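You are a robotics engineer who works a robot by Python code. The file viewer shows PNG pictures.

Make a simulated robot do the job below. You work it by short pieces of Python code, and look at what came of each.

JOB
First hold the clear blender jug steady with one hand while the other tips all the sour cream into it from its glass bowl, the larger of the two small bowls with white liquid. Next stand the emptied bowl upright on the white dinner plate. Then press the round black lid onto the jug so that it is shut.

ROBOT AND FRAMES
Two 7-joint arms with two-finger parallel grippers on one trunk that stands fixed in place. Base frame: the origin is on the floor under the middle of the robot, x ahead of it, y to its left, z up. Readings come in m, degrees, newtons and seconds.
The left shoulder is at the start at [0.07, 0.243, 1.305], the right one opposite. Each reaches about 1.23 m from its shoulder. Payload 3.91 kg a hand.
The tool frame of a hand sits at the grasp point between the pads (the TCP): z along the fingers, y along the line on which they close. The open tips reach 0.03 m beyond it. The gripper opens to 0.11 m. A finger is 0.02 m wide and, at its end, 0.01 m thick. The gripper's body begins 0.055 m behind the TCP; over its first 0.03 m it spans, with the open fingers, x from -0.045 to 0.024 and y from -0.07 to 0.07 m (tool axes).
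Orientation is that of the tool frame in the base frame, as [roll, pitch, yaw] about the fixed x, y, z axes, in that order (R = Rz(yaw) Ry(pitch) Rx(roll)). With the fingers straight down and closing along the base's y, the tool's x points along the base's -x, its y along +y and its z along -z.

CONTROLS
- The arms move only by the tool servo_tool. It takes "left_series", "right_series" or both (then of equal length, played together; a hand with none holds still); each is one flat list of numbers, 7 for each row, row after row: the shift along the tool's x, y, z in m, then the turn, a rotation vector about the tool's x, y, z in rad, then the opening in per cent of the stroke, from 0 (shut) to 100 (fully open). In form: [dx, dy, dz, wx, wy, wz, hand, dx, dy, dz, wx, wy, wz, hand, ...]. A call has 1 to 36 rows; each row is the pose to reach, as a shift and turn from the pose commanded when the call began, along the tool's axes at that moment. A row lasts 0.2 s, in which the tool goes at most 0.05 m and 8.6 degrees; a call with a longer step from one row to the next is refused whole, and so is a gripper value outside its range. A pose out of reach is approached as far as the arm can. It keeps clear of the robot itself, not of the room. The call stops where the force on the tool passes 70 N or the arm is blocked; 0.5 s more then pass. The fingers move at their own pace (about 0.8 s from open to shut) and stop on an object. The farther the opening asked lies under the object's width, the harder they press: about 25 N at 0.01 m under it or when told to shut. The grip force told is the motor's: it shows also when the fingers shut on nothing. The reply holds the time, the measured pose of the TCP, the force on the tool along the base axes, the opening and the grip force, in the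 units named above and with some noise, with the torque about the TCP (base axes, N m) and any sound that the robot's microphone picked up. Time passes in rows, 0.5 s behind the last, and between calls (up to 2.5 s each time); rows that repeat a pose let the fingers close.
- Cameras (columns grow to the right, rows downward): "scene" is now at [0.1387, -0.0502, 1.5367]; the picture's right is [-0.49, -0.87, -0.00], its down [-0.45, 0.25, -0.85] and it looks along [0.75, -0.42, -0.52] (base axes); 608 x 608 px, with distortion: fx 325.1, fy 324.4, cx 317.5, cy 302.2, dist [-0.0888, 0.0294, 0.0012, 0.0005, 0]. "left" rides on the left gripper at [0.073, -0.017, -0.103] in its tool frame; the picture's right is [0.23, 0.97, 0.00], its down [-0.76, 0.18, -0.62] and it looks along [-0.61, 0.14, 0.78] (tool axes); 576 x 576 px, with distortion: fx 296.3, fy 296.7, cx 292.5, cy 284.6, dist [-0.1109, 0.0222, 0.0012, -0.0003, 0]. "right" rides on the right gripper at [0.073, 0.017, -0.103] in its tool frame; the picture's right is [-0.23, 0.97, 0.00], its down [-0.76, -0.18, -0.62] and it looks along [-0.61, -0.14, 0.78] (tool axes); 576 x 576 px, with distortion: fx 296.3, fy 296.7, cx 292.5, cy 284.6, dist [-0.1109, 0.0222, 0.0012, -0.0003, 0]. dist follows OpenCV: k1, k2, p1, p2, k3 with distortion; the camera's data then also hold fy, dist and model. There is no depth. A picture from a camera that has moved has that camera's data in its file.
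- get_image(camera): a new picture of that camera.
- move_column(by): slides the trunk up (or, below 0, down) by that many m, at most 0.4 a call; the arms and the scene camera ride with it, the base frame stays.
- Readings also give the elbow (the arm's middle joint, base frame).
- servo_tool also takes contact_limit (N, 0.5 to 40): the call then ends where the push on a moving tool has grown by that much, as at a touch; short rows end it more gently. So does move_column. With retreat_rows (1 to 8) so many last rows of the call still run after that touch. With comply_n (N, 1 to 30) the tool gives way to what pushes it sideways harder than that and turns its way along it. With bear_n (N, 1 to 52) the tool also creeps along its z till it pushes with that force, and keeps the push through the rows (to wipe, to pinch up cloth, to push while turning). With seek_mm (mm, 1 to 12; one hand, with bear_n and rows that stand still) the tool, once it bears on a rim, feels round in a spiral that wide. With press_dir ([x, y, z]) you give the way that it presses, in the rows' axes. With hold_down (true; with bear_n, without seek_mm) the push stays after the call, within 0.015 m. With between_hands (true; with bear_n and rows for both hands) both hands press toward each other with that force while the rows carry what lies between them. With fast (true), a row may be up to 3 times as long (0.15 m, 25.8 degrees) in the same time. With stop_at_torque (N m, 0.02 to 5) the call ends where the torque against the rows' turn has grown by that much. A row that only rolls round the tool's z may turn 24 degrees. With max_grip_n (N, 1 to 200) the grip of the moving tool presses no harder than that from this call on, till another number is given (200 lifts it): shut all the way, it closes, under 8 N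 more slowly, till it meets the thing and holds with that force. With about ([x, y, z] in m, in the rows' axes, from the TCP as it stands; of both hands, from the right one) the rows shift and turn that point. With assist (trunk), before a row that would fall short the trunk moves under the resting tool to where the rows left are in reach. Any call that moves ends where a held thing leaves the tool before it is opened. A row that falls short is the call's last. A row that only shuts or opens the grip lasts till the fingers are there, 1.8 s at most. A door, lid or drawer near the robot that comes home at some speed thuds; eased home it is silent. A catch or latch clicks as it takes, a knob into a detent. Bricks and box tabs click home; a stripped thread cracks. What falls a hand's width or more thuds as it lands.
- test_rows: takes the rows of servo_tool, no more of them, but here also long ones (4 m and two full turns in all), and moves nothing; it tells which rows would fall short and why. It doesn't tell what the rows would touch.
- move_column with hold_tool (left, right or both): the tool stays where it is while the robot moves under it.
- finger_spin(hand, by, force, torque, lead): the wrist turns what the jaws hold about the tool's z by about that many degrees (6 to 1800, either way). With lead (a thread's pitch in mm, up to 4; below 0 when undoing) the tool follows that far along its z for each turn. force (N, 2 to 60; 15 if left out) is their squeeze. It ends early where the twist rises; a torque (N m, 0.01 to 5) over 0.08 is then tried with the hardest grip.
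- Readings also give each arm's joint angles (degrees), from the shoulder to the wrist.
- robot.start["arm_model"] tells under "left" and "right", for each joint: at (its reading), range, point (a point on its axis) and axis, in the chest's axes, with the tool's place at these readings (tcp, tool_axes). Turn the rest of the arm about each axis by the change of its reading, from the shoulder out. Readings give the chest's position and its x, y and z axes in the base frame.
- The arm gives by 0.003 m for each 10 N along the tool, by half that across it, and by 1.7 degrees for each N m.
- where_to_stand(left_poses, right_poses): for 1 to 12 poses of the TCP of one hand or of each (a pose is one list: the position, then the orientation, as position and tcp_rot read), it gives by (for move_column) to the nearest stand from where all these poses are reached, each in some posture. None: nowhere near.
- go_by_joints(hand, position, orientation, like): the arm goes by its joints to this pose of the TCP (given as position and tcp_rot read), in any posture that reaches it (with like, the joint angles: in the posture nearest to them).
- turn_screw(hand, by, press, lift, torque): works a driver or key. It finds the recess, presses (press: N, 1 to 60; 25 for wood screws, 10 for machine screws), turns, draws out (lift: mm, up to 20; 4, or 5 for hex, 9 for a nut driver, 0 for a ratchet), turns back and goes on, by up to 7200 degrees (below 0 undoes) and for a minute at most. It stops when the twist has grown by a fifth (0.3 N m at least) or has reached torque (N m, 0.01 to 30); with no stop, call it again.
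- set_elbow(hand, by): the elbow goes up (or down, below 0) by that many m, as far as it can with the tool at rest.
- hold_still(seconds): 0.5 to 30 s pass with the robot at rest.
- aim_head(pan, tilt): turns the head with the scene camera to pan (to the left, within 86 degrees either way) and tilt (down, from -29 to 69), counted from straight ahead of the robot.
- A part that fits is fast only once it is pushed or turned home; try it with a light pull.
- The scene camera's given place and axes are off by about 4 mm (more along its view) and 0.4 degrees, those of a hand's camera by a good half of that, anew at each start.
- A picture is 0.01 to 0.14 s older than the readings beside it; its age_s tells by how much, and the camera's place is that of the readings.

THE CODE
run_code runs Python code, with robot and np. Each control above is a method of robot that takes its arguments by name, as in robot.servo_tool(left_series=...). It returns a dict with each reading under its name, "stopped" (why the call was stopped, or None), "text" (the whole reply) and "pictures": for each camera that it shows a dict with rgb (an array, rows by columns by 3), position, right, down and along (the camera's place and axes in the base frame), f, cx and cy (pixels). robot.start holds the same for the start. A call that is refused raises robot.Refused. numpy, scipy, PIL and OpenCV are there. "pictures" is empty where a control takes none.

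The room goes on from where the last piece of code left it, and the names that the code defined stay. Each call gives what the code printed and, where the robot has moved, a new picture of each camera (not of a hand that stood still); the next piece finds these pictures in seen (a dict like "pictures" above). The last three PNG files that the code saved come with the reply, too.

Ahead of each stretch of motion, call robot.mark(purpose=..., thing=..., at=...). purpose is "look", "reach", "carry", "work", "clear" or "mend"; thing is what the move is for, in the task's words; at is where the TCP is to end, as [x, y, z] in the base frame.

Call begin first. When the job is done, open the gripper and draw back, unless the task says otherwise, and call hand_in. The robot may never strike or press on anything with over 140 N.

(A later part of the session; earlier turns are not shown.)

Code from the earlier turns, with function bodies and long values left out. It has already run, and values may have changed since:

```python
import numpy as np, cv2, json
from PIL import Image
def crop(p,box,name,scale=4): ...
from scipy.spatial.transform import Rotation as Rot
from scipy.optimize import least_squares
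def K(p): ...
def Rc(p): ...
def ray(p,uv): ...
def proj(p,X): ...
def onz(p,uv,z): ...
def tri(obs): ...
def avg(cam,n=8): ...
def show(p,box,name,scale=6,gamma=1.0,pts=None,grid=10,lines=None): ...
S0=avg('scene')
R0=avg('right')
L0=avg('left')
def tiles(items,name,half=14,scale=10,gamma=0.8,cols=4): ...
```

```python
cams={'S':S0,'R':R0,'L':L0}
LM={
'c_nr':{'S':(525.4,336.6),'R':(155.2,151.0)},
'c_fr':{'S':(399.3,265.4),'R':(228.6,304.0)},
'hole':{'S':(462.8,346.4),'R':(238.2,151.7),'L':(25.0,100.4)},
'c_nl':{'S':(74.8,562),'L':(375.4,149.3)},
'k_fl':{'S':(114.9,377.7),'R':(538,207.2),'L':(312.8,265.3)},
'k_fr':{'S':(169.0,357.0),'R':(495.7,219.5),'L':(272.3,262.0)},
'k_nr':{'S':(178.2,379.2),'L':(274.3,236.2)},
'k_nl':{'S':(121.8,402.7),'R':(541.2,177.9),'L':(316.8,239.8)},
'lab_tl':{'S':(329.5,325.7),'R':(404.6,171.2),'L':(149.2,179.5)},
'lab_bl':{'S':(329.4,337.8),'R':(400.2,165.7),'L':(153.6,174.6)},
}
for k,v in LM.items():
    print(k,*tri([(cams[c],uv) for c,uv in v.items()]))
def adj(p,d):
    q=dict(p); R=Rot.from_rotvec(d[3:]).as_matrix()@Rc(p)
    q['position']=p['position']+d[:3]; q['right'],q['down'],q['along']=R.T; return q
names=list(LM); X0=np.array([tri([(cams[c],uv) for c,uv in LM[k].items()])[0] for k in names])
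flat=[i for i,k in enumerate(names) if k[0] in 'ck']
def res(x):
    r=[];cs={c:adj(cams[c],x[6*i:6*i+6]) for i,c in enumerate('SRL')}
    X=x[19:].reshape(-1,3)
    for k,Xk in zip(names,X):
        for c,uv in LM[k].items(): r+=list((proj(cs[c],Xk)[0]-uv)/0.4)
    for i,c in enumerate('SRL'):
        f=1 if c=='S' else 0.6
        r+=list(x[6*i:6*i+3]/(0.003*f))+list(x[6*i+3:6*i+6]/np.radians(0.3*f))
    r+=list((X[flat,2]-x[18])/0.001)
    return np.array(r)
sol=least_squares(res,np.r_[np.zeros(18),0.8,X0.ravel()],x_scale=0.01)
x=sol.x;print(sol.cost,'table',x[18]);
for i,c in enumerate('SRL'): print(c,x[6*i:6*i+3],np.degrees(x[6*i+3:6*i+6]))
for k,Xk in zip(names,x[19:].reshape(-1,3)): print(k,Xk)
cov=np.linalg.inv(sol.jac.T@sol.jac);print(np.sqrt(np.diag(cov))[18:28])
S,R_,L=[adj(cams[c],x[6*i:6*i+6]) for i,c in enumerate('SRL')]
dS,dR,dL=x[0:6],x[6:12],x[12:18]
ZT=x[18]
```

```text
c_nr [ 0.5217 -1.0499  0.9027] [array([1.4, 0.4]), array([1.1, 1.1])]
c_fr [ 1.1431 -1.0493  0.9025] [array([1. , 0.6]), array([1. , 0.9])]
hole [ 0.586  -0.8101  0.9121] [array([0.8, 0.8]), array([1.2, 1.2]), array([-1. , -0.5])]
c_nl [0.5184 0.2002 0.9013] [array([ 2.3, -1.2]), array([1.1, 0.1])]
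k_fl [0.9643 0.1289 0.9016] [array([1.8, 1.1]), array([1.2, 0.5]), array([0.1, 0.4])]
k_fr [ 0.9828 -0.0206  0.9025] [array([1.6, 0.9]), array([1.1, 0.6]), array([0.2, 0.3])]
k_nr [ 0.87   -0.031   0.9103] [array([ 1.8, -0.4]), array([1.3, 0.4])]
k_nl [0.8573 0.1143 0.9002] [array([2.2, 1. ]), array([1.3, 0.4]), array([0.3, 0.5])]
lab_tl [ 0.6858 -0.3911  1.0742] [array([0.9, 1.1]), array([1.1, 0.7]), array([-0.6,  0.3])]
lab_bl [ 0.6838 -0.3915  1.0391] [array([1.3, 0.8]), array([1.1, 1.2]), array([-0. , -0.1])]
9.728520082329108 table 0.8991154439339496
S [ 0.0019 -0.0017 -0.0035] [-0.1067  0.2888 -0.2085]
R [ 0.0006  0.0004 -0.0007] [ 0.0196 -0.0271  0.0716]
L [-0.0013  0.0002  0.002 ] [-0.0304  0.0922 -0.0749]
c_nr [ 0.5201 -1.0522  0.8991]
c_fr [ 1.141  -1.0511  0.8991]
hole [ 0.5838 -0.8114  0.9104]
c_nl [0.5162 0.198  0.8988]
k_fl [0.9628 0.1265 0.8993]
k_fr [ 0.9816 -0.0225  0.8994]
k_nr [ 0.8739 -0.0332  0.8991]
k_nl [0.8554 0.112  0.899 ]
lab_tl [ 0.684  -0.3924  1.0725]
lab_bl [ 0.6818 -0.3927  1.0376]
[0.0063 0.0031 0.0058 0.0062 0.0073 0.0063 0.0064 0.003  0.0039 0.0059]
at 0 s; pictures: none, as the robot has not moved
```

```python
def cv(pts,box,scale): return np.array([[box[0]+(X+0.5)/scale-0.5,box[1]+(Y+0.5)/scale-0.5] for X,Y in pts])
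def circ(c,r,n=90):
    t=np.linspace(0,2*np.pi,n,endpoint=False); return np.c_[c[0]+r*np.cos(t),c[1]+r*np.sin(t),np.full(n,c[2])]
def fitc(obs,x0,fixz=None):
    def res(x):
        z=x[2] if fixz is None else fixz
        out=[]
        C=circ([x[0],x[1],z],x[3],720)
        for p,pts in obs:
            U=proj(p,C); T=np.roll(U,-1,0)-np.roll(U,1,0); T/=np.linalg.norm(T,axis=1)[:,None]
            for uv in pts:
                i=np.argmin(((U-uv)**2).sum(1)); d=uv-U[i]; out.append(T[i,0]*d[1]-T[i,1]*d[0])
        if fixz is not None: out.append(x[2]-fixz)
        return np.array(out)
    s=least_squares(res,x0,x_scale=0.01,diff_step=1e-4); return s.x,np.sqrt(np.mean(s.fun**2))
bS=cv([(445,870),(470,797),(525,752),(590,737),(650,748),(695,797),(706,850),(680,915),(620,957),(560,970),(490,950),(455,915)],(160,290),6)
bR=cv([(465,135),(565,150),(650,215),(688,290),(678,450),(612,555),(550,612),(410,674),(320,660),(235,590),(192,460),(215,335),(300,225)],(445,75),14)
bL=cv([(370,150),(240,197),(160,300),(178,498),(308,620),(400,634),(520,598),(600,503),(612,345),(470,180)],(225,120),14)
bowl,e=fitc([(S,bS),(R_,bR),(L,bL)],[0.6,-0.15,0.95,0.05]);print('bowl rim',bowl,e)
cS=cv([(476,880),(500,825),(550,792),(600,783),(660,805),(686,855)],(160,290),6)
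cR=cv([(455,180),(545,210),(603,330),(585,450),(520,548),(430,602),(350,616)],(445,75),14)
cL=cv([(375,192),(260,235),(207,360),(235,475),(320,553),(400,575),(510,535),(580,400),(540,272)],(225,120),14)
cream,e=fitc([(S,cS),(R_,cR),(L,cL)],[0.6,-0.15,0.93,0.04]);print('cream',cream,e)
pS=cv([(115,280),(150,205),(250,130),(430,95),(560,115),(642,210),(600,305),(150,360),(250,400)],(160,290),6)
pL=cv([(742,660),(775,590),(860,557),(1000,610),(1043,700),(1010,775),(920,808),(800,765)],(0,90),4)
pR=cv([(1015,460),(985,350),(985,585)],(360,170),8)
plate,e=fitc([(S,pS),(R_,pR),(L,pL)],[0.95,-0.2,0.92,0.12]);print('plate',plate,e)
jS=cv([(222,197),(260,152),(330,134),(410,128),(640,143),(700,163),(728,197)],(270,170),8)
jR=cv([(292,800),(315,722),(360,660),(420,622),(305,900),(470,1028),(560,1030),(640,1015)],(360,170),8)
jL=cv([(142,770),(165,690),(230,640),(330,618),(420,630),(500,665),(570,712),(620,752),(160,860),(200,925)],(20,160),8)
jug,e=fitc([(S,jS),(R_,jR),(L,jL)],[0.77,-0.44,1.38,0.07]);print('jug rim',jug,e)
sR=cv([(510,790),(530,865),(655,922),(783,795),(750,705),(640,655),(540,705)],(265,135),11)
sb,e=fitc([(R_,sR)],[0.7,-0.6,0.93,0.04],fixz=0.935);print('small bowl',sb,e)
vS=cv([(108,500),(150,410),(260,330),(440,300),(560,340),(622,450),(580,545),(330,660),(150,605)],(160,290),6)
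vL=cv([(853,490),(890,395),(980,362),(1080,400),(1130,500),(1090,590),(960,605),(880,555)],(0,90),4)
vR=cv([(918,410),(960,295),(1090,222),(1195,290),(960,490)],(220,80),4)
veg,e=fitc([(S,vS),(R_,vR),(L,vL)],[0.77,-0.14,1.0,0.1]);print('veg',veg,e)
print('blade hub',tri([(S,cv([(460,885)],(270,170),8)[0]),(R_,cv([(312,362)],(360,170),8)[0]),(L,cv([(825,462)],(20,160),8)[0])]))
print('lid cap',tri([(S,cv([(545,335)],(350,300),10)[0]),(R_,cv([(378,470)],(265,135),11)[0]),(L,cv([(378,500)],(45,108),12)[0])]))
print('handle top',tri([(S,cv([(372,430)],(270,170),8)[0]),(R_,cv([(850,375)],(360,170),8)[0])]))
print('handle bot',tri([(S,cv([(372,860)],(270,170),8)[0]),(R_,cv([(645,200)],(360,170),8)[0])]))
show(S,(270,170,400,320),'a.png',8,lines=[proj(S,circ(jug[:3],jug[3]))])
show(S,(222,400,292,465),'b.png',14,gamma=0.6,lines=[proj(S,circ(bowl[:3],bowl[3])),proj(S,circ(cream[:3],cream[3])),proj(S,circ([bowl[0],bowl[1],0.9],0.03))])
```

```text
bowl rim [ 0.5892 -0.154   0.937   0.0476] 0.42735914118672885
cream [ 0.589  -0.154   0.9247  0.0381] 0.2047616965800739
plate [ 1.0091 -0.2     0.9239  0.137 ] 0.4817690029074264
jug rim [ 0.7615 -0.4294  1.3701  0.071 ] 0.6579787197595681
small bowl [ 0.7959 -0.6037  0.935   0.0392] 0.2881408831135075
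veg [ 0.7676 -0.1357  0.9866  0.1035] 0.7180221255534988
blade hub (array([ 0.76  , -0.4312,  1.1515]), [array([0.6, 0.4]), array([0.6, 0.8]), array([ 0. , -0.2])])
lid cap (array([ 0.6838, -0.6554,  0.9529]), [array([0.1, 0.3]), array([ 0.2, -0. ]), array([-0.3,  0.2])])
handle top (array([ 0.6903, -0.3602,  1.3296]), [array([0.6, 0.5]), array([0.7, 0.6])])
handle bot (array([ 0.6957, -0.3604,  1.2091]), [array([-0.7, -0.5]), array([-0.6, -0.6])])
at 0 s; pictures: a.png, b.png
```

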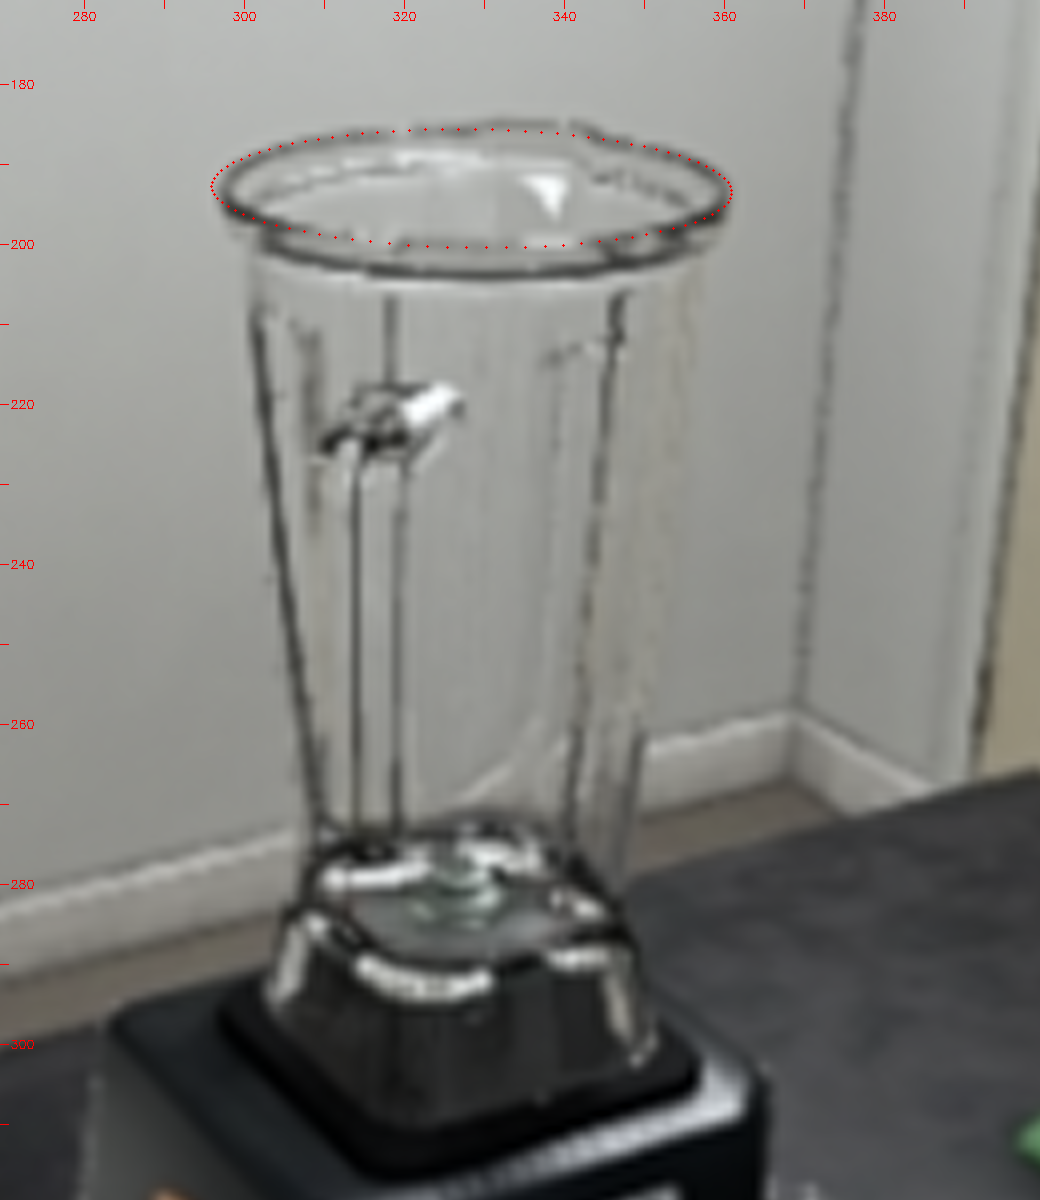

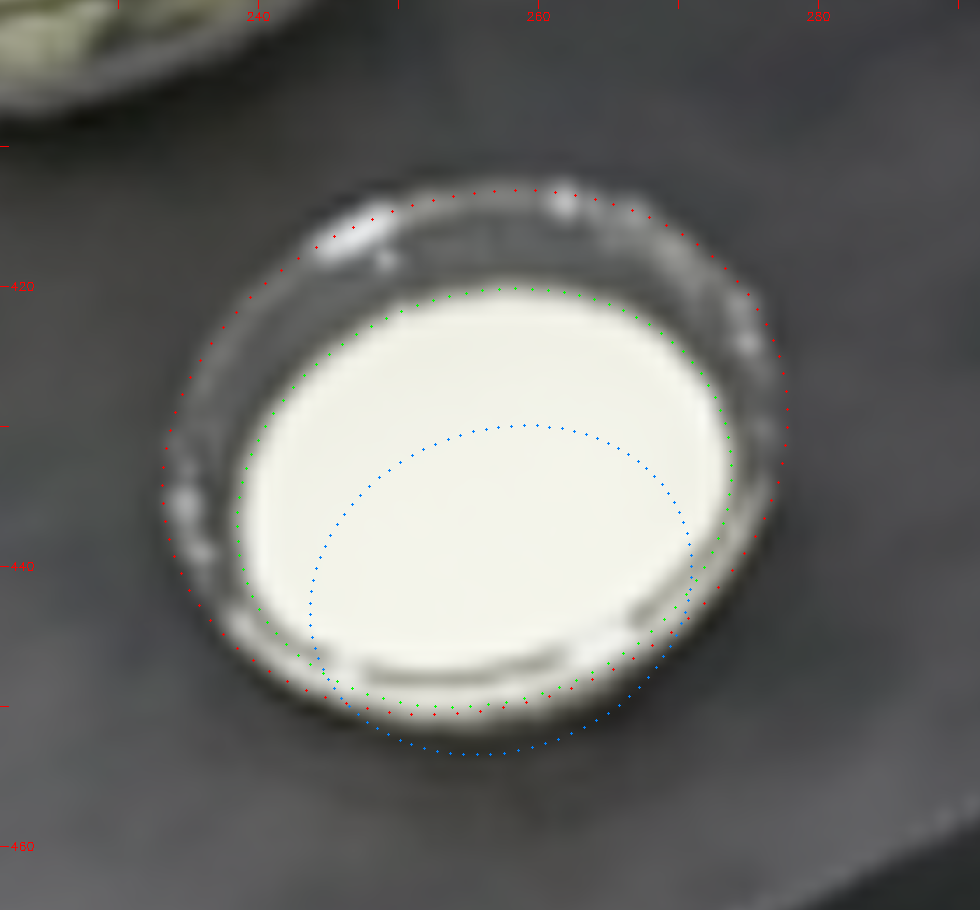

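```python
AM=robot.start['arm_model']
CH=np.array(robot.start['chest position']); CA=np.array(robot.start['chest axes']).T
def fk(h,q,ch=None,full=False):
    m=AM[h]; ch=CH if ch is None else ch
    R=np.eye(3);t=np.zeros(3);pts=[];axs=[]
    for i in range(7):
        a=np.array(m['axis'][i]);a=a/np.linalg.norm(a);p=np.array(m['point'][i])
        pts.append(ch+CA@(R@p+t));axs.append(CA@R@a)
        Ri=Rot.from_rotvec(a*np.radians(q[i]-m['at'][i])).as_matrix()
        t=t+R@(p-Ri@p);R=R@Ri
    P=ch+CA@(R@np.array(m['tcp'])+t);T=CA@R@np.array(m['tool_axes']).T
    return (P,T,np.array(pts),np.array(axs)) if full else (P,T)
def rpy(r): return Rot.from_euler('xyz',r,degrees=True).as_matrix()
def torpy(R): return Rot.from_matrix(R).as_euler('xyz',degrees=True)
def ik(h,P,T,q0,ch=None,it=60,center=0.0):
    q=np.array(q0,float);rg=np.array(AM[h]['range'])
    for k in range(it):
        p,t,pts,axs=fk(h,q,ch,True)
        e=np.r_[P-p,0.3*Rot.from_matrix(T@t.T).as_rotvec()]
        J=np.vstack([np.cross(axs,p-pts).T,0.3*axs.T])
        Ji=J.T@np.linalg.inv(J@J.T+1e-4*np.eye(6))
        xn=(q-rg.mean(1))/((rg[:,1]-rg[:,0])/2)
        dq=Ji@e+(np.eye(7)-Ji@J)@(-center*xn**5)
        dq=dq/max(1,np.abs(dq).max()/0.3)
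        q=np.clip(q+np.degrees(dq),rg[:,0],rg[:,1])
        if np.linalg.norm(e)<1e-4 and k>3: break
    return q,np.linalg.norm(e)
def hand_R(az,down,up=True):
    a=np.radians(az);d=np.radians(down)
    z=np.array([np.cos(a)*np.cos(d),np.sin(a)*np.cos(d),-np.sin(d)])
    x=np.array([np.cos(a)*np.sin(d),np.sin(a)*np.sin(d),np.cos(d)])*(1 if up else -1)
    return np.array([x,np.cross(z,x),z]).T
def rv(v): return Rot.from_rotvec(v).as_matrix()
def azv(az): return np.array([np.cos(np.radians(az)),np.sin(np.radians(az)),0])
rng=np.random.default_rng(0)
def sols(h,P,T,n=30,ch=None):
    rg=np.array(AM[h]['range']);out=[]
    for i in range(n):
        q,e=ik(h,P,T,rg[:,0]+rng.random(7)*(rg[:,1]-rg[:,0]),ch,80,0.1)
        if e<2e-3 and not any(np.abs(q-o).max()<40 for o in out): out.append(q)
    return out
for h in('left','right'): print(fk(h,robot.start[h+'_joint angles'])[0],robot.start[h+'_position'])
def pr(h,P,T,name):
    print(name)
    for q in sols(h,np.array(P),T): print('   ',np.round(q),fk(h,q,None,True)[2][3])
pr('left',[0.589,-0.154,0.937],hand_R(-45,35),'bowl grasp')
pr('left',[1.009,-0.2,0.945],hand_R(-60,35),'plate')
pr('right',[0.692,-0.36,1.27],hand_R(-45,0),'handle up')
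pr('right',[0.692,-0.36,1.27],hand_R(-45,0,False),'handle cam down')
pr('right',[0.684,-0.655,0.96],hand_R(0,90,False),'lid')
pr('right',[0.76,-0.43,1.42],hand_R(0,90,False),'lid on')
```

```text
[ 0.429  -0.0661  1.7065] [0.4402, -0.0729, 1.7023]
[ 0.4701 -0.6224  1.6976] [0.4808, -0.629, 1.6918]
bowl grasp
    [  34.   22.  -66.  123.   13.  -65. -144.] [0.368  0.418  0.8881]
    [  79.   23. -112.  123.    9.  -57.  -94.] [0.5672 0.4264 1.1927]
    [ -6. -21. -24. 123.   4. -76. 149.] [0.0477 0.0362 0.8047]
plate
    [ 67.   8. -75.  57.  83. -34. 157.] [0.5701 0.2785 1.0996]
    [ 45. -21.  -2.  57.  27. -66. 129.] [0.4513 0.0511 0.9713]
    [  96.   -2. -141.   57.   41.   14. -102.] [0.6094 0.1978 1.3331]
    [  50.   -4.  -34.   57. -128.   54.  -35.] [0.5004 0.1796 0.9822]
    [ 78.   8. -99.  57. -74.  22. -25.] [0.5972 0.2833 1.1865]
    [  88.    5. -120.   57.  148.  -13.  132.] [0.6103 0.2558 1.2651]
    [  96.   -3. -142.   57. -135.  -14.   76.] [0.6088 0.1931 1.3368]
handle up
    [ 122.   52. -132.  132. -164.  115.  117.] [ 0.3859 -0.65    1.4723]
    [ -41.  146.   24.  132.   33. -105.  -40.] [ 0.3931 -0.531   1.631 ]
    [ 122.   51. -132.  132.   17. -115.  -63.] [ 0.3859 -0.6486  1.4755]
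    [ -44.  141.   29.  132. -151.  108.  135.] [ 0.392  -0.5662  1.5974]
    [ 28.  23. -16. 132. 138.  93.  36.] [ 0.3358 -0.4473  0.8799]
    [  35.   38.  -28.  132.  -34. -104. -131.] [ 0.3459 -0.5618  0.9655]
handle cam down
    [ -40.  147.   23.  132. -147.  105.  -40.] [ 0.3933 -0.5257  1.6354]
    [  34.   37.  -27.  132.  145.  103. -132.] [ 0.3448 -0.5514  0.9551]
    [ 122.   52. -132.  132. -163.  115.  -63.] [ 0.3859 -0.6491  1.4744]
    [ 24. -12.   4. 132. -51. -65.   9.] [ 0.3218 -0.1294  0.839 ]
    [ -46.  138.   33.  132.   26. -110.  131.] [ 0.3907 -0.5905  1.5695]
    [  32.   34.  -24.  132.  -37. -101.   46.] [ 0.343  -0.5341  0.9392]
lid
    [  49.   -5.   58.   95.  -48. -114.  -69.] [ 0.4936 -0.2294  0.9677]
    [ 61.  78. -73.  95.  83. -80.  17.] [ 0.2045 -0.7639  1.2443]
    [  28.   71.  -30.   95. -107.   92. -165.] [ 0.1918 -0.7464  1.1473]
    [ 71. -12.  84.  95. 109.  93.  98.] [ 0.5779 -0.1662  1.1326]
    [116.   7. 139.  95.  57.  41. 105.] [ 0.5634 -0.3303  1.5114]
    [-53. 112.  24.  95. 102. -58.  16.] [ 0.263  -0.7384  1.4079]
    [ -54.  111.   26.   95.  -79.   59. -164.] [ 0.2594 -0.7412  1.4007]
    [  62.   78.  -73.   95.  -97.   80. -163.] [ 0.2048 -0.7639  1.2449]
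lid on
    [ 106.   57.  -78.   92.  -80.  114. -142.] [ 0.3792 -0.6775  1.3994]
    [ 134.   55. -119.   92.  114.  -98.   32.] [ 0.3259 -0.6655  1.5274]
    [-29. 136.  31.  92. 129. -83.  24.] [ 0.2914 -0.603   1.6441]
    [ -30.  135.   34.   92.  -52.   85. -155.] [ 0.2938 -0.6109  1.6339]
at 0 s; pictures: none, as the robot has not moved
```

```python
cmd={h:(np.array(robot.start[h+'_position']),rpy(robot.start[h+'_tcp_rot'])) for h in('left','right')}
def rows_from(h,poses,base=None):
    P0_,T0=cmd[h] if base is None else base
    out=[]
    for P,T,g in poses:
        out+=list(T0.T@(np.array(P)-P0_))+list(Rot.from_matrix(T0.T@T).as_rotvec())+[g]
    return [float(v) for v in out]
JC=np.array([0.7615,-0.43,1.37]); BC=np.array([0.589,-0.154,0.938]); PC=np.array([1.009,-0.2,0.91])
def pour_pose(paz,beta,phi,th,lip):
    p=azv(paz);ax=np.cross([0,0,1],p)
    Rt=rv(ax*np.radians(th))
    c=np.array(lip)-Rt@(0.046*p)
    return c,Rt@hand_R(paz+beta,phi)
for paz,beta,phi in[(-134,0,35),(-134,30,35),(-120,30,35),(-110,30,35),(-134,45,35),(-120,0,35)]:
    seq=[(BC+[-0.05,0.05,0.1],hand_R(-45,phi),100),(BC,hand_R(-45,phi),100),(BC+[0,0,0.2],hand_R(-55,phi),100)]
    for th,dz in[(0,0.06),(30,0.05),(60,0.03),(90,0.025),(105,0.025),(120,0.025),(60,0.04),(0,0.06)]:
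        seq.append((*pour_pose(paz,beta,phi,th,JC+[0,0,dz]),100))
    seq+=[(np.array([0.95,-0.2,1.25]),hand_R(-70,phi),100),(PC+[0,0,0.04],hand_R(-60,phi),100)]
    r=robot.test_rows(left_series=rows_from('left',seq));print(paz,beta,phi,r['text'])
print(r.keys())
for az,dn,up in[(-45,0,True),(-45,0,False),(-45,25,True),(-45,25,False),(-30,20,True),(-30,20,False)]:
    T=hand_R(az,dn,up);H=np.array([0.692,-0.36,1.27])
    r=robot.test_rows(right_series=rows_from('right',[(H-0.08*T[:,2],T,100),(H,T,100)]));print(az,dn,up,r['text'])
```

```text
-134 0 35 left hand would fall short: row 6, 7, 8, 9, 10 (row 6: joint 2 at its end (1 is at the shoulder); short by 0.003 m and 3.0 degrees; another posture of the arm reaches the last pose; with assist the robot looks for a place from which the rows are in reach)
-134 30 35 left hand would fall short: row 7 (row 7: the arm would meet the robot's body; short by 0.023 m and 31.0 degrees; another posture of the arm reaches the last pose; with assist the robot looks for a place from which the rows are in reach)
-120 30 35 left hand would fall short: row 6, 8, 9, 10 (row 6: the arm would meet the robot's body; short by 0.006 m and 11.0 degrees; another posture of the arm reaches the last pose; with assist the robot looks for a place from which the rows are in reach)
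-110 30 35 left hand would fall short: row 7, 8, 9, 10 (row 7: joint 2 at its end (1 is at the shoulder); short by 0.008 m and 8.0 degrees; another posture of the arm reaches the last pose; with assist the robot looks for a place from which the rows are in reach)
-134 45 35 left hand would fall short: row 6 (row 6: the arm would meet the robot's body; short by 0.006 m and 12.0 degrees; another posture of the arm reaches the last pose; with assist the robot looks for a place from which the rows are in reach)
-120 0 35 left hand would fall short: row 6, 7, 8, 9, 10 (row 6: the arm would meet the robot's body; short by 0.009 m and 16.0 degrees; another posture of the arm reaches the last pose; with assist the robot looks for a place from which the rows are in reach)
dict_keys(['stopped', 'text', 'left hand would fall short', 'pictures'])
-45 0 True every row is in reach
-45 0 False every row is in reach
-45 25 True every row is in reach
-45 25 False every row is in reach
-30 20 True every row is in reach
-30 20 False every row is in reach
at 0 s; pictures: scene
```

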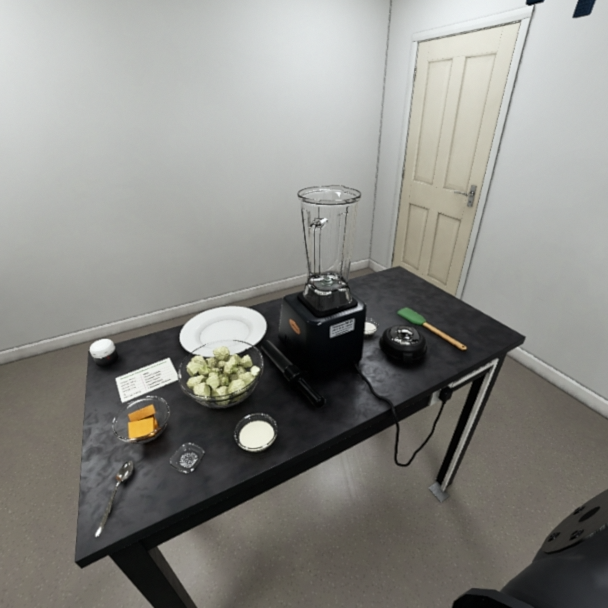

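```python
def seq_for(paz,beta,phi,gaz=-40,plaz=-60,up=True,thmax=120):
    seq=[(BC+[-0.05,0.05,0.1],hand_R(gaz,phi,up),100),(BC,hand_R(gaz,phi,up),100),(BC+[0,0,0.25],hand_R(gaz,phi,up),100),(BC+[0.05,-0.05,0.48],hand_R((gaz+paz+beta)/2,phi,up),100)]
    for th,dz in[(0,0.06),(30,0.05),(60,0.03),(90,0.025),(105,0.025),(thmax,0.025),(60,0.04),(0,0.06)]:
        c,T=pour_pose(paz,beta,phi,th,JC+[0,0,dz])
        if not up: T=T@np.diag([-1,-1,1])
        seq.append((c,T,100))
    seq+=[(np.array([0.95,-0.2,1.25]),hand_R(plaz,phi,up),100),(PC+[0,0,0.04],hand_R(plaz,phi,up),100)]
    return seq
for paz,beta in[(20,-45),(20,-30),(0,-45),(40,-45),(40,-30),(40,-15),(46,0),(60,-30),(-160,45),(-160,30),(-175,30),(-150,45),(-175,45)]:
    for phi in (30,):
        r=robot.test_rows(left_series=rows_from('left',seq_for(paz,beta,phi)));print(paz,beta,phi,r['text'][:200])
```

```text
20 -45 30 left hand would fall short: row 8, 11, 12, 13 (row 8: joint 7 at its end (1 is at the shoulder); short by 0.02 m and 286.0 degrees; another posture of the arm reaches the last pose; with assist the ro
20 -30 30 left hand would fall short: row 7, 12, 13 (row 7: joint 7 at its end (1 is at the shoulder); short by 0.014 m and 279.0 degrees; another posture of the arm reaches the last pose; with assist the robot
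0 -45 30 left hand would fall short: row 10, 11, 12, 13 (row 10: joint 2, 5 at its end (1 is at the shoulder); short by 0.012 m and 340.0 degrees; another posture of the arm reaches the last pose; with assist 
40 -45 30 left hand would fall short: row 6, 12, 13 (row 6: joint 7 at its end (1 is at the shoulder); short by 0.011 m and 268.0 degrees; another posture of the arm reaches the last pose; with assist the robot
40 -30 30 left hand would fall short: row 5, 6, 7, 8, 9, 10, 11, 12, 13 (row 5: the arm would meet the robot's body; short by 0.097 m and 121.0 degrees; another posture of the arm reaches the last pose; with as
40 -15 30 left hand would fall short: row 5, 6, 7, 8, 9, 10, 11, 12, 13 (row 5: the arm would meet the robot's body; short by 0.097 m and 117.0 degrees; another posture of the arm reaches the last pose; with as
46 0 30 left hand would fall short: row 4, 5, 6, 7, 8, 9, 10, 11, 12, 13 (row 4: joint 6, 7 at its end (1 is at the shoulder); short by 0.067 m and 89.0 degrees; another posture of the arm reaches the last po
60 -30 30 left hand would fall short: row 5, 6, 7, 8, 9, 10, 11, 12, 13 (row 5: the arm would meet the robot's body; short by 0.107 m and 123.0 degrees; another posture of the arm reaches the last pose; with as
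-160 45 30 left hand would fall short: row 8 (row 8: the arm would meet the robot's body; short by 0.012 m and 16.0 degrees; another posture of the arm reaches the last pose; with assist the robot looks for a pl
-160 30 30 left hand would fall short: row 8 (row 8: the arm would meet the robot's body; short by 0.005 m and 7.0 degrees; another posture of the arm reaches the last pose; with assist the robot looks for a pla
-175 30 30 left hand would fall short: row 5, 6, 12 (row 5: joint 2 at its end (1 is at the shoulder); short by 0.018 m and 3.0 degrees; another posture of the arm reaches the last pose; with assist the robot lo
-150 45 30 every row is in reach
-175 45 30 every row is in reach
at 0 s; pictures: scene
```

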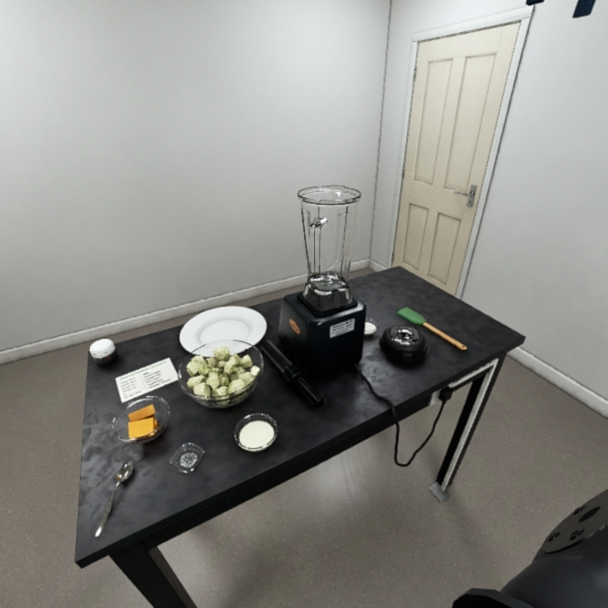

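```python
def interp(a,b,n):
    w=Rot.from_matrix(a[1].T@b[1]).as_rotvec()
    return [(a[0]+(b[0]-a[0])*s,a[1]@rv(w*s)) for s in np.linspace(0,1,n+1)[1:]]
def follow(h,seq,q=None,start=None,center=0.05,ch=None,verbose=True):
    q=np.array(robot.start[h+'_joint angles']) if q is None else np.array(q)
    cur=fk(h,q,ch) if start is None else start
    for s in seq:
        worst=0
        for P,T in interp(cur,s,15):
            q,e=ik(h,P,T,q,ch,6,center);worst=max(worst,e)
        cur=s
        pts=fk(h,q,ch,True)[2]
        if verbose: print(np.round(s[0],3),np.round(q),'elbow',np.round(pts[3],2),'wrist',np.round(pts[5],2),'err %.3f'%worst)
    return q
for paz,beta,phi in[(-150,45,30),(-170,45,30),(-160,35,30)]:
    print(paz,beta,phi);follow('left',seq_for(paz,beta,phi))
```

```text
-150 45 30
[ 0.539 -0.104  1.038] [  69.   31.  -95.  137. -164.   71.   75.] elbow [0.52 0.49 1.13] wrist [0.41 0.   1.13] err 0.043
[ 0.589 -0.154  0.938] [  48.   26.  -83.  124. -164.   64.   60.] elbow [0.45 0.45 0.97] wrist [ 0.46 -0.05  1.04] err 0.081
[ 0.589 -0.154  1.188] [  72.   24.  -76.  132. -152.   78.   64.] elbow [0.56 0.43 1.15] wrist [ 0.46 -0.05  1.28] err 0.072
[ 0.639 -0.204  1.418] [  92.   23.  -68.  114. -101.   54.   25.] elbow [0.58 0.42 1.34] wrist [ 0.59 -0.05  1.51] err 0.000
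[ 0.801 -0.407  1.43 ] [ 92.  -7. -63.  59. -64.  67. -42.] elbow [0.6  0.15 1.34] wrist [ 0.84 -0.25  1.53] err 0.000
[ 0.796 -0.41   1.443] [104.  -5. -78.  62. -71.  65. -47.] elbow [0.59 0.16 1.44] wrist [ 0.78 -0.28  1.58] err 0.000
[ 0.781 -0.418  1.44 ] [114.  -6. -89.  69. -87.  63. -46.] elbow [0.56 0.14 1.52] wrist [ 0.7  -0.33  1.59] err 0.000
[ 0.762 -0.43   1.441] [ 121.  -10.  -97.   76. -108.   66.  -42.] elbow [0.53 0.11 1.57] wrist [ 0.62 -0.38  1.56] err 0.000
[ 0.751 -0.436  1.439] [ 122.  -12. -100.   79. -119.   70.  -41.] elbow [0.51 0.1  1.58] wrist [ 0.59 -0.4   1.53] err 0.000
[ 0.742 -0.442  1.435] [ 124.  -14. -104.   81. -129.   73.  -40.] elbow [0.5  0.08 1.59] wrist [ 0.56 -0.41  1.49] err 0.000
[ 0.781 -0.418  1.45 ] [111.  -7. -84.  68. -92.  67. -46.] elbow [0.57 0.14 1.5 ] wrist [ 0.7  -0.33  1.6 ] err 0.000
[ 0.801 -0.407  1.43 ] [ 94.  -5. -69.  59. -58.  64. -44.] elbow [0.6  0.16 1.36] wrist [ 0.84 -0.25  1.53] err 0.000
[ 0.95 -0.2   1.25] [ 93.  17. -91.  78. -90.  31.   3.] elbow [0.6  0.36 1.33] wrist [ 0.87 -0.06  1.35] err 0.000
[ 1.009 -0.2    0.95 ] [ 71.   9. -85.  58. -84.  24. -27.] elbow [0.58 0.29 1.13] wrist [ 0.93 -0.06  1.05] err 0.000
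-170 45 30
[ 0.539 -0.104  1.038] [  69.   31.  -95.  137. -164.   71.   75.] elbow [0.52 0.49 1.13] wrist [0.41 0.   1.13] err 0.043
[ 0.589 -0.154  0.938] [  48.   26.  -83.  124. -164.   64.   60.] elbow [0.45 0.45 0.97] wrist [ 0.46 -0.05  1.04] err 0.081
[ 0.589 -0.154  1.188] [  72.   24.  -76.  132. -152.   78.   64.] elbow [0.56 0.43 1.15] wrist [ 0.46 -0.05  1.28] err 0.072
[ 0.639 -0.204  1.418] [ 90.  23. -67. 111. -89.  52.   9.] elbow [0.58 0.42 1.32] wrist [ 0.62 -0.04  1.51] err 0.000
[ 0.807 -0.422  1.43 ] [ 95. -16. -63.  37. -51.  86. -65.] elbow [0.58 0.06 1.37] wrist [ 0.9  -0.29  1.52] err 0.000
[ 0.801 -0.423  1.443] [104. -11. -78.  49. -56.  74. -74.] elbow [0.58 0.11 1.44] wrist [ 0.83 -0.3   1.58] err 0.000
[ 0.784 -0.426  1.44 ] [111.  -6. -87.  65. -75.  60. -72.] elbow [0.57 0.15 1.5 ] wrist [ 0.74 -0.32  1.59] err 0.000
[ 0.762 -0.43   1.441] [ 117.   -5.  -94.   78. -103.   53.  -61.] elbow [0.55 0.16 1.55] wrist [ 0.65 -0.33  1.56] err 0.000
[ 0.75  -0.432  1.439] [ 118.   -5.  -96.   84. -121.   55.  -54.] elbow [0.55 0.16 1.55] wrist [ 0.61 -0.34  1.53] err 0.000
[ 0.739 -0.434  1.435] [ 119.   -6.  -99.   88. -137.   58.  -48.] elbow [0.54 0.15 1.56] wrist [ 0.58 -0.34  1.49] err 0.000
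[ 0.784 -0.426  1.45 ] [108.  -7. -81.  64. -81.  65. -72.] elbow [0.58 0.14 1.47] wrist [ 0.74 -0.32  1.6 ] err 0.000
[ 0.807 -0.422  1.43 ] [ 98. -15. -71.  37. -43.  84. -67.] elbow [0.58 0.07 1.39] wrist [ 0.9  -0.29  1.52] err 0.000
[ 0.95 -0.2   1.25] [ 101.   16. -103.   78.  -78.   23.    1.] elbow [0.59 0.36 1.4 ] wrist [ 0.87 -0.06  1.35] err 0.000
[ 1.009 -0.2    0.95 ] [ 73.   9. -89.  58. -79.  21. -28.] elbow [0.59 0.29 1.15] wrist [ 0.93 -0.06  1.05] err 0.000
-160 35 30
[ 0.539 -0.104  1.038] [  69.   31.  -95.  137. -164.   71.   75.] elbow [0.52 0.49 1.13] wrist [0.41 0.   1.13] err 0.043
[ 0.589 -0.154  0.938] [  48.   26.  -83.  124. -164.   64.   60.] elbow [0.45 0.45 0.97] wrist [ 0.46 -0.05  1.04] err 0.081
[ 0.589 -0.154  1.188] [  72.   24.  -76.  132. -152.   78.   64.] elbow [0.56 0.43 1.15] wrist [ 0.46 -0.05  1.28] err 0.072
[ 0.639 -0.204  1.418] [ 90.  23. -67. 111. -89.  52.   9.] elbow [0.58 0.42 1.32] wrist [ 0.62 -0.04  1.51] err 0.000
[ 0.805 -0.414  1.43 ] [ 95. -15. -63.  39. -51.  86. -64.] elbow [0.58 0.07 1.37] wrist [ 0.9  -0.28  1.52] err 0.000
[ 0.799 -0.416  1.443] [106. -11. -80.  48. -56.  78. -72.] elbow [0.57 0.1  1.46] wrist [ 0.83 -0.3   1.59] err 0.000
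[ 0.783 -0.422  1.44 ] [114.  -9. -90.  61. -73.  68. -69.] elbow [0.55 0.12 1.52] wrist [ 0.74 -0.34  1.6 ] err 0.000
[ 0.762 -0.43   1.441] [120. -10. -96.  73. -98.  66. -60.] elbow [0.53 0.11 1.57] wrist [ 0.64 -0.37  1.58] err 0.000
[ 0.75  -0.434  1.439] [ 122.  -11.  -98.   78. -112.   68.  -56.] elbow [0.52 0.1  1.58] wrist [ 0.6  -0.39  1.55] err 0.000
[ 0.74  -0.438  1.435] [ 124.  -13. -102.   82. -125.   71.  -52.] elbow [0.51 0.09 1.59] wrist [ 0.57 -0.4   1.5 ] err 0.000
[ 0.783 -0.422  1.45 ] [110. -10. -82.  60. -81.  74. -69.] elbow [0.56 0.11 1.49] wrist [ 0.74 -0.34  1.61] err 0.000
[ 0.805 -0.414  1.43 ] [ 98. -14. -71.  39. -43.  84. -66.] elbow [0.58 0.08 1.39] wrist [ 0.9  -0.28  1.52] err 0.000
[ 0.95 -0.2   1.25] [ 101.   16. -102.   78.  -79.   23.    1.] elbow [0.59 0.36 1.4 ] wrist [ 0.87 -0.06  1.35] err 0.000
[ 1.009 -0.2    0.95 ] [ 73.   9. -89.  58. -80.  21. -28.] elbow [0.59 0.29 1.15] wrist [ 0.93 -0.06  1.05] err 0.000
at 0 s; pictures: none, as the robot has not moved
```

```python
def swivel(h,P,T,q0,ch=None,step=0.12,n=14):
    q,e=ik(h,P,T,q0,ch,100,0.1)
    if e>2e-3: print('  no',np.round(q),e);return
    out=[q]
    for sg in(1,-1):
        qq=q.copy();prev=None
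        for i in range(n):
            p,t,pts,axs=fk(h,qq,ch,True);J=np.vstack([np.cross(axs,p-pts).T,axs.T]);nv=np.linalg.svd(J)[2][-1]
            if prev is None: nv=nv*np.sign(nv[2])*sg
            elif nv@prev<0: nv=-nv
            prev=nv
            q2,e=ik(h,P,T,qq+np.degrees(nv*step),ch,20,0)
            if e>1e-3 or np.abs(q2-qq).max()<1: break
            qq=q2; out.append(qq) if sg>0 else out.insert(0,qq)
    for q in out[::3]+[out[-1]]: print('   ',np.round(q),np.round(fk(h,q,ch,True)[2][3],2))
for az in(-60,-75):
  for phi in(25,35):
    print(az,phi);swivel('left',BC,hand_R(az,phi),[80,23,-100,120,-150,40,60])
for dn in (0,25):
  for az in(-45,-30):
    print('R',az,dn);swivel('right',np.array([0.692,-0.36,1.27]),hand_R(az,dn),[28,23,-16,132,138,93,36])
```

```text
-60 25
    [  47.   31.  -80.  121. -164.   40.   40.] [0.43 0.49 0.98]
    [  38.   29.  -70.  121. -159.   43.   28.] [0.38 0.47 0.93]
    [  29.   25.  -60.  121. -155.   47.   15.] [0.33 0.44 0.87]
    [  20.   19.  -50.  121. -151.   52.    2.] [0.27 0.39 0.82]
    [  12.   11.  -41.  121. -150.   58.  -11.] [0.2  0.32 0.79]
    [   4.    1.  -32.  121. -150.   64.  -24.] [0.14 0.24 0.77]
    [   4.    1.  -32.  121. -150.   64.  -24.] [0.14 0.24 0.77]
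-60 35
    [  74.   28. -105.  121. -163.   41.   65.] [0.54 0.47 1.16]
    [  64.   30.  -95.  121. -158.   45.   51.] [0.51 0.48 1.09]
    [  54.   30.  -84.  121. -154.   49.   39.] [0.46 0.48 1.02]
    [  43.   28.  -72.  121. -152.   53.   27.] [0.41 0.46 0.95]
    [  32.   24.  -61.  121. -151.   59.   15.] [0.36 0.43 0.88]
    [  22.   17.  -50.  121. -151.   64.    3.] [0.29 0.37 0.83]
    [  19.   15.  -47.  121. -151.   67.   -1.] [0.27 0.35 0.81]
-75 25
    [  71.   32. -104.  118. -164.   20.   53.] [0.52 0.5  1.14]
    [  65.   33.  -97.  118. -153.   22.   38.] [0.5 0.5 1.1]
    [  58.   33.  -89.  118. -143.   25.   24.] [0.47 0.51 1.05]
    [  49.   32.  -79.  118. -136.   30.   11.] [0.43 0.5  1.  ]
    [  39.   30.  -68.  118. -131.   37.   -0.] [0.39 0.48 0.94]
    [  29.   25.  -57.  118. -129.   45.  -11.] [0.33 0.44 0.88]
    [  26.   23.  -53.  118. -129.   48.  -14.] [0.32 0.43 0.86]
-75 35
    [  88.   26. -119.  118. -164.   22.   68.] [0.57 0.45 1.27]
    [  83.   27. -114.  118. -156.   23.   57.] [0.56 0.46 1.23]
    [  76.   30. -106.  118. -146.   27.   42.] [0.54 0.48 1.18]
    [  68.   31.  -96.  118. -139.   32.   29.] [0.51 0.49 1.12]
    [  58.   31.  -85.  118. -134.   38.   17.] [0.48 0.49 1.05]
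    [  47.   30.  -74.  118. -132.   46.    7.] [0.43 0.48 0.98]
    [  36.   26.  -62.  118. -131.   54.   -3.] [0.38 0.45 0.91]
    [  30.   22.  -54.  118. -132.   60.   -9.] [0.34 0.42 0.87]
R -45 0
    [ 59.  56. -59. 132. 163. 115.  74.] [ 0.36 -0.67  1.15]
    [ 49.  51. -47. 132. 157. 112.  65.] [ 0.36 -0.65  1.09]
    [ 40.  44. -35. 132. 150. 108.  56.] [ 0.35 -0.6   1.01]
    [ 33.  35. -25. 132. 144. 101.  46.] [ 0.34 -0.54  0.94]
    [ 28.  23. -16. 132. 138.  93.  36.] [ 0.34 -0.45  0.88]
    [ 25.  11.  -8. 132. 133.  84.  26.] [ 0.33 -0.34  0.84]
    [ 24.  -2.  -1. 132. 130.  73.  17.] [ 0.32 -0.22  0.83]
    [ 25. -15.   6. 132. 129.  63.   7.] [ 0.32 -0.11  0.84]
    [ 26. -23.  11. 132. 129.  56.   1.] [ 0.32 -0.04  0.87]
R -30 0
    [ 39.  53. -36. 136. 164.  95.  64.] [ 0.31 -0.66  1.06]
    [ 31.  44. -24. 136. 159.  91.  53.] [ 0.3  -0.61  0.98]
    [ 26.  33. -15. 136. 156.  87.  41.] [ 0.3  -0.53  0.91]
    [ 23.  20.  -7. 136. 153.  81.  29.] [ 0.3  -0.42  0.85]
    [ 22.   7.  -0. 136. 151.  74.  16.] [ 0.31 -0.31  0.82]
    [ 23.  -6.   6. 136. 151.  67.   3.] [ 0.31 -0.19  0.82]
    [ 25. -18.  13. 136. 153.  61. -10.] [ 0.32 -0.08  0.85]
    [ 26. -22.  16. 136. 154.  59. -15.] [ 0.32 -0.05  0.87]
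R -45 25
    [ 36.  17. -11. 131. 151. 115.  28.] [ 0.4  -0.4   0.91]
    [ 34.   7.  -4. 131. 143. 109.  17.] [ 0.4  -0.3   0.88]
    [ 34.  -5.   2. 131. 135. 100.   7.] [ 0.4  -0.19  0.88]
    [ 36. -18.  10. 131. 130.  90.  -2.] [ 0.4  -0.08  0.91]
    [ 37. -23.  13. 131. 128.  86.  -6.] [ 0.4  -0.04  0.92]
R -30 25
    [ 33.  15.  -4. 134. 164. 108.  19.] [ 0.39 -0.38  0.89]
    [ 33.   3.   3. 134. 156. 104.   7.] [ 0.39 -0.27  0.87]
    [ 34.  -9.   9. 134. 150.  98.  -5.] [ 0.4  -0.16  0.88]
    [ 37. -22.  17. 134. 144.  90. -17.] [ 0.4  -0.05  0.92]
    [ 38. -23.  18. 134. 144.  89. -18.] [ 0.4  -0.04  0.93]
at 0 s; pictures: none, as the robot has not moved
```

```python
def boxpts(x0,x1,y0,y1,z0,z1,n=5):
    g=np.array(np.meshgrid(np.linspace(x0,x1,n),np.linspace(y0,y1,n),np.linspace(z0,z1,n))).reshape(3,-1).T;return g
def gmodel(h,w):
    cy=-0.017 if h=='left' else 0.017
    return {'f+':boxpts(-.01,.01,w/2,w/2+.012,-.055,.03),'f-':boxpts(-.01,.01,-w/2-.012,-w/2,-.055,.03),
     'body':boxpts(-.045,.024,-.07,.07,-.085,-.055),'back':boxpts(-.05,.05,-.075,.075,-.2,-.085),'cam':boxpts(.04,.10,cy-.035,cy+.035,-.135,-.085)}
def rimdist(X):
    r=np.hypot(X[:,0]-JC[0],X[:,1]-JC[1]);dz=np.maximum(X[:,2]-JC[2],0)
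    return np.hypot(np.maximum(np.abs(r-0.066)-0.008,0),dz).min()
bowlpts=np.vstack([circ([0,0,-d],r,36) for d,r in[(0,.047),(.012,.044),(.025,.037),(.033,.03),(.039,.022)]])
OFF=np.array([0.002,0,0.008])   # bowl rim centre in tool frame
def pour_tcp(paz,beta,phi,th,lip):
    c,T=pour_pose(paz,beta,phi,th,lip); return c-T@OFF,T,c
for paz,beta,phi in[(-150,45,30),(-160,35,30)]:
  print(paz,beta)
  for th,dz in[(0,0.06),(15,0.055),(30,0.047),(45,0.04),(60,0.033),(75,0.03),(90,0.03),(105,0.03),(120,0.03)]:
    P,T,c=pour_tcp(paz,beta,phi,th,JC+[0,0,dz])
    Rb=T@hand_R(paz+beta,phi).T
    G={k:P+v@T.T for k,v in gmodel('left',0.09).items()};G['bowl']=c+bowlpts@Rb.T
    print(th,{k:(round(v[:,2].min(),3),round(rimdist(v),3)) for k,v in G.items()})
HND=np.array([0.692,-0.36,1.27])
for paz,beta,phi in[(-150,45,30),(-160,45,30),(-170,45,30),(-150,40,30),(-160,35,30),(-160,30,30),(-140,45,30)]:
    sl=seq_for(paz,beta,phi,gaz=-70,plaz=-65)
    TR=hand_R(-45,0,False)
    sr=[(HND-0.08*TR[:,2],TR,100)]+[(HND,TR,100)]*(len(sl)-1)
    r=robot.test_rows(left_series=rows_from('left',sl),right_series=rows_from('right',sr));print(paz,beta,r['text'][:260])
```

```text
-150 45
0 {'f+': (np.float64(1.409), np.float64(0.047)), 'f-': (np.float64(1.409), np.float64(0.039)), 'body': (np.float64(1.421), np.float64(0.063)), 'back': (np.float64(1.431), np.float64(0.09)), 'cam': (np.float64(1.509), np.float64(0.141)), 'bowl': (np.float64(1.391), np.float64(0.021))}
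15 {'f+': (np.float64(1.403), np.float64(0.043)), 'f-': (np.float64(1.422), np.float64(0.053)), 'body': (np.float64(1.429), np.float64(0.073)), 'back': (np.float64(1.444), np.float64(0.102)), 'cam': (np.float64(1.522), np.float64(0.152)), 'bowl': (np.float64(1.394), np.float64(0.028))}
30 {'f+': (np.float64(1.397), np.float64(0.037)), 'f-': (np.float64(1.433), np.float64(0.063)), 'body': (np.float64(1.435), np.float64(0.077)), 'back': (np.float64(1.452), np.float64(0.106)), 'cam': (np.float64(1.524), np.float64(0.154)), 'bowl': (np.float64(1.395), np.float64(0.03))}
45 {'f+': (np.float64(1.392), np.float64(0.033)), 'f-': (np.float64(1.443), np.float64(0.073)), 'body': (np.float64(1.44), np.float64(0.08)), 'back': (np.float64(1.459), np.float64(0.109)), 'cam': (np.float64(1.52), np.float64(0.15)), 'bowl': (np.float64(1.398), np.float64(0.032))}
60 {'f+': (np.float64(1.389), np.float64(0.03)), 'f-': (np.float64(1.452), np.float64(0.082)), 'body': (np.float64(1.443), np.float64(0.08)), 'back': (np.float64(1.463), np.float64(0.106)), 'cam': (np.float64(1.509), np.float64(0.139)), 'bowl': (np.float64(1.398), np.float64(0.036))}
75 {'f+': (np.float64(1.389), np.float64(0.03)), 'f-': (np.float64(1.458), np.float64(0.089)), 'body': (np.float64(1.439), np.float64(0.071)), 'back': (np.float64(1.455), np.float64(0.097)), 'cam': (np.float64(1.488), np.float64(0.123)), 'bowl': (np.float64(1.399), np.float64(0.043))}
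90 {'f+': (np.float64(1.389), np.float64(0.033)), 'f-': (np.float64(1.462), np.float64(0.092)), 'body': (np.float64(1.427), np.float64(0.061)), 'back': (np.float64(1.433), np.float64(0.083)), 'cam': (np.float64(1.456), np.float64(0.104)), 'bowl': (np.float64(1.399), np.float64(0.049))}
105 {'f+': (np.float64(1.391), np.float64(0.037)), 'f-': (np.float64(1.46), np.float64(0.091)), 'body': (np.float64(1.413), np.float64(0.049)), 'back': (np.float64(1.409), np.float64(0.07)), 'cam': (np.float64(1.42), np.float64(0.085)), 'bowl': (np.float64(1.399), np.float64(0.048))}
120 {'f+': (np.float64(1.393), np.float64(0.035)), 'f-': (np.float64(1.455), np.float64(0.085)), 'body': (np.float64(1.398), np.float64(0.038)), 'back': (np.float64(1.384), np.float64(0.059)), 'cam': (np.float64(1.382), np.float64(0.068)), 'bowl': (np.float64(1.399), np.float64(0.047))}
-160 35
0 {'f+': (np.float64(1.409), np.float64(0.043)), 'f-': (np.float64(1.409), np.float64(0.039)), 'body': (np.float64(1.421), np.float64(0.066)), 'back': (np.float64(1.431), np.float64(0.094)), 'cam': (np.float64(1.509), np.float64(0.142)), 'bowl': (np.float64(1.391), np.float64(0.021))}
15 {'f+': (np.float64(1.405), np.float64(0.039)), 'f-': (np.float64(1.42), np.float64(0.05)), 'body': (np.float64(1.434), np.float64(0.081)), 'back': (np.float64(1.45), np.float64(0.109)), 'cam': (np.float64(1.524), np.float64(0.154)), 'bowl': (np.float64(1.394), np.float64(0.028))}
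30 {'f+': (np.float64(1.4), np.float64(0.034)), 'f-': (np.float64(1.429), np.float64(0.059)), 'body': (np.float64(1.444), np.float64(0.088)), 'back': (np.float64(1.463), np.float64(0.117)), 'cam': (np.float64(1.529), np.float64(0.159)), 'bowl': (np.float64(1.395), np.float64(0.03))}
45 {'f+': (np.float64(1.397), np.float64(0.031)), 'f-': (np.float64(1.438), np.float64(0.068)), 'body': (np.float64(1.453), np.float64(0.093)), 'back': (np.float64(1.475), np.float64(0.123)), 'cam': (np.float64(1.527), np.float64(0.157)), 'bowl': (np.float64(1.398), np.float64(0.032))}
60 {'f+': (np.float64(1.395), np.float64(0.028)), 'f-': (np.float64(1.445), np.float64(0.075)), 'body': (np.float64(1.459), np.float64(0.093)), 'back': (np.float64(1.482), np.float64(0.121)), 'cam': (np.float64(1.517), np.float64(0.147)), 'bowl': (np.float64(1.398), np.float64(0.036))}
75 {'f+': (np.float64(1.394), np.float64(0.03)), 'f-': (np.float64(1.45), np.float64(0.08)), 'body': (np.float64(1.453), np.float64(0.085)), 'back': (np.float64(1.47), np.float64(0.11)), 'cam': (np.float64(1.493), np.float64(0.129)), 'bowl': (np.float64(1.399), np.float64(0.043))}
90 {'f+': (np.float64(1.394), np.float64(0.034)), 'f-': (np.float64(1.453), np.float64(0.083)), 'body': (np.float64(1.442), np.float64(0.075)), 'back': (np.float64(1.449), np.float64(0.096)), 'cam': (np.float64(1.462), np.float64(0.11)), 'bowl': (np.float64(1.399), np.float64(0.049))}
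105 {'f+': (np.float64(1.396), np.float64(0.035)), 'f-': (np.float64(1.452), np.float64(0.082)), 'body': (np.float64(1.427), np.float64(0.063)), 'back': (np.float64(1.425), np.float64(0.082)), 'cam': (np.float64(1.425), np.float64(0.09)), 'bowl': (np.float64(1.399), np.float64(0.048))}
120 {'f+': (np.float64(1.397), np.float64(0.036)), 'f-': (np.float64(1.448), np.float64(0.078)), 'body': (np.float64(1.411), np.float64(0.051)), 'back': (np.float64(1.399), np.float64(0.07)), 'cam': (np.float64(1.388), np.float64(0.073)), 'bowl': (np.float64(1.399), np.float64(0.047))}
-150 45 left hand would fall short: row 4, 5, 6, 7, 8, 9, 10, 11, 12, 13, 14 (row 4: the arm would meet the other arm; short by 0.191 m and 14.0 degrees; another posture of the arm reaches the last pose; with assist the robot looks for a place from which the rows are 
-160 45 left hand would fall short: row 4, 5, 6, 7, 8, 9, 10, 11, 12, 13 (row 4: the arm would meet the other arm; short by 0.189 m and 18.0 degrees; another posture of the arm reaches the last pose; with assist the robot looks for a place from which the rows are in r
-170 45 left hand would fall short: row 4, 5, 6, 7, 8, 9, 10, 11, 12, 13, 14 (row 4: the arm would meet the other arm; short by 0.189 m and 23.0 degrees; another posture of the arm reaches the last pose; with assist the robot looks for a place from which the rows are 
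-150 40 left hand would fall short: row 4, 5, 6, 7, 8, 9, 10, 11, 12, 13, 14 (row 4: the arm would meet the other arm; short by 0.191 m and 17.0 degrees; another posture of the arm reaches the last pose; with assist the robot looks for a place from which the rows are 
-160 35 left hand would fall short: row 4, 5, 6, 7, 8, 9, 10, 11, 12, 13, 14 (row 4: the arm would meet the other arm; short by 0.189 m and 23.0 degrees; another posture of the arm reaches the last pose; with assist the robot looks for a place from which the rows are 
-160 30 left hand would fall short: row 4, 5, 6, 7, 8, 9, 10, 11, 12, 13, 14 (row 4: the arm would meet the other arm; short by 0.189 m and 24.0 degrees; another posture of the arm reaches the last pose; with assist the robot looks for a place from which the rows are 
-140 45 left hand would fall short: row 4, 5, 6, 7, 8, 9, 10, 11, 12, 13 (row 4: the arm would meet the other arm; short by 0.191 m and 10.0 degrees; another posture of the arm reaches the last pose; with assist the robot looks for a place from which the rows are in r
at 0 s; pictures: scene
```

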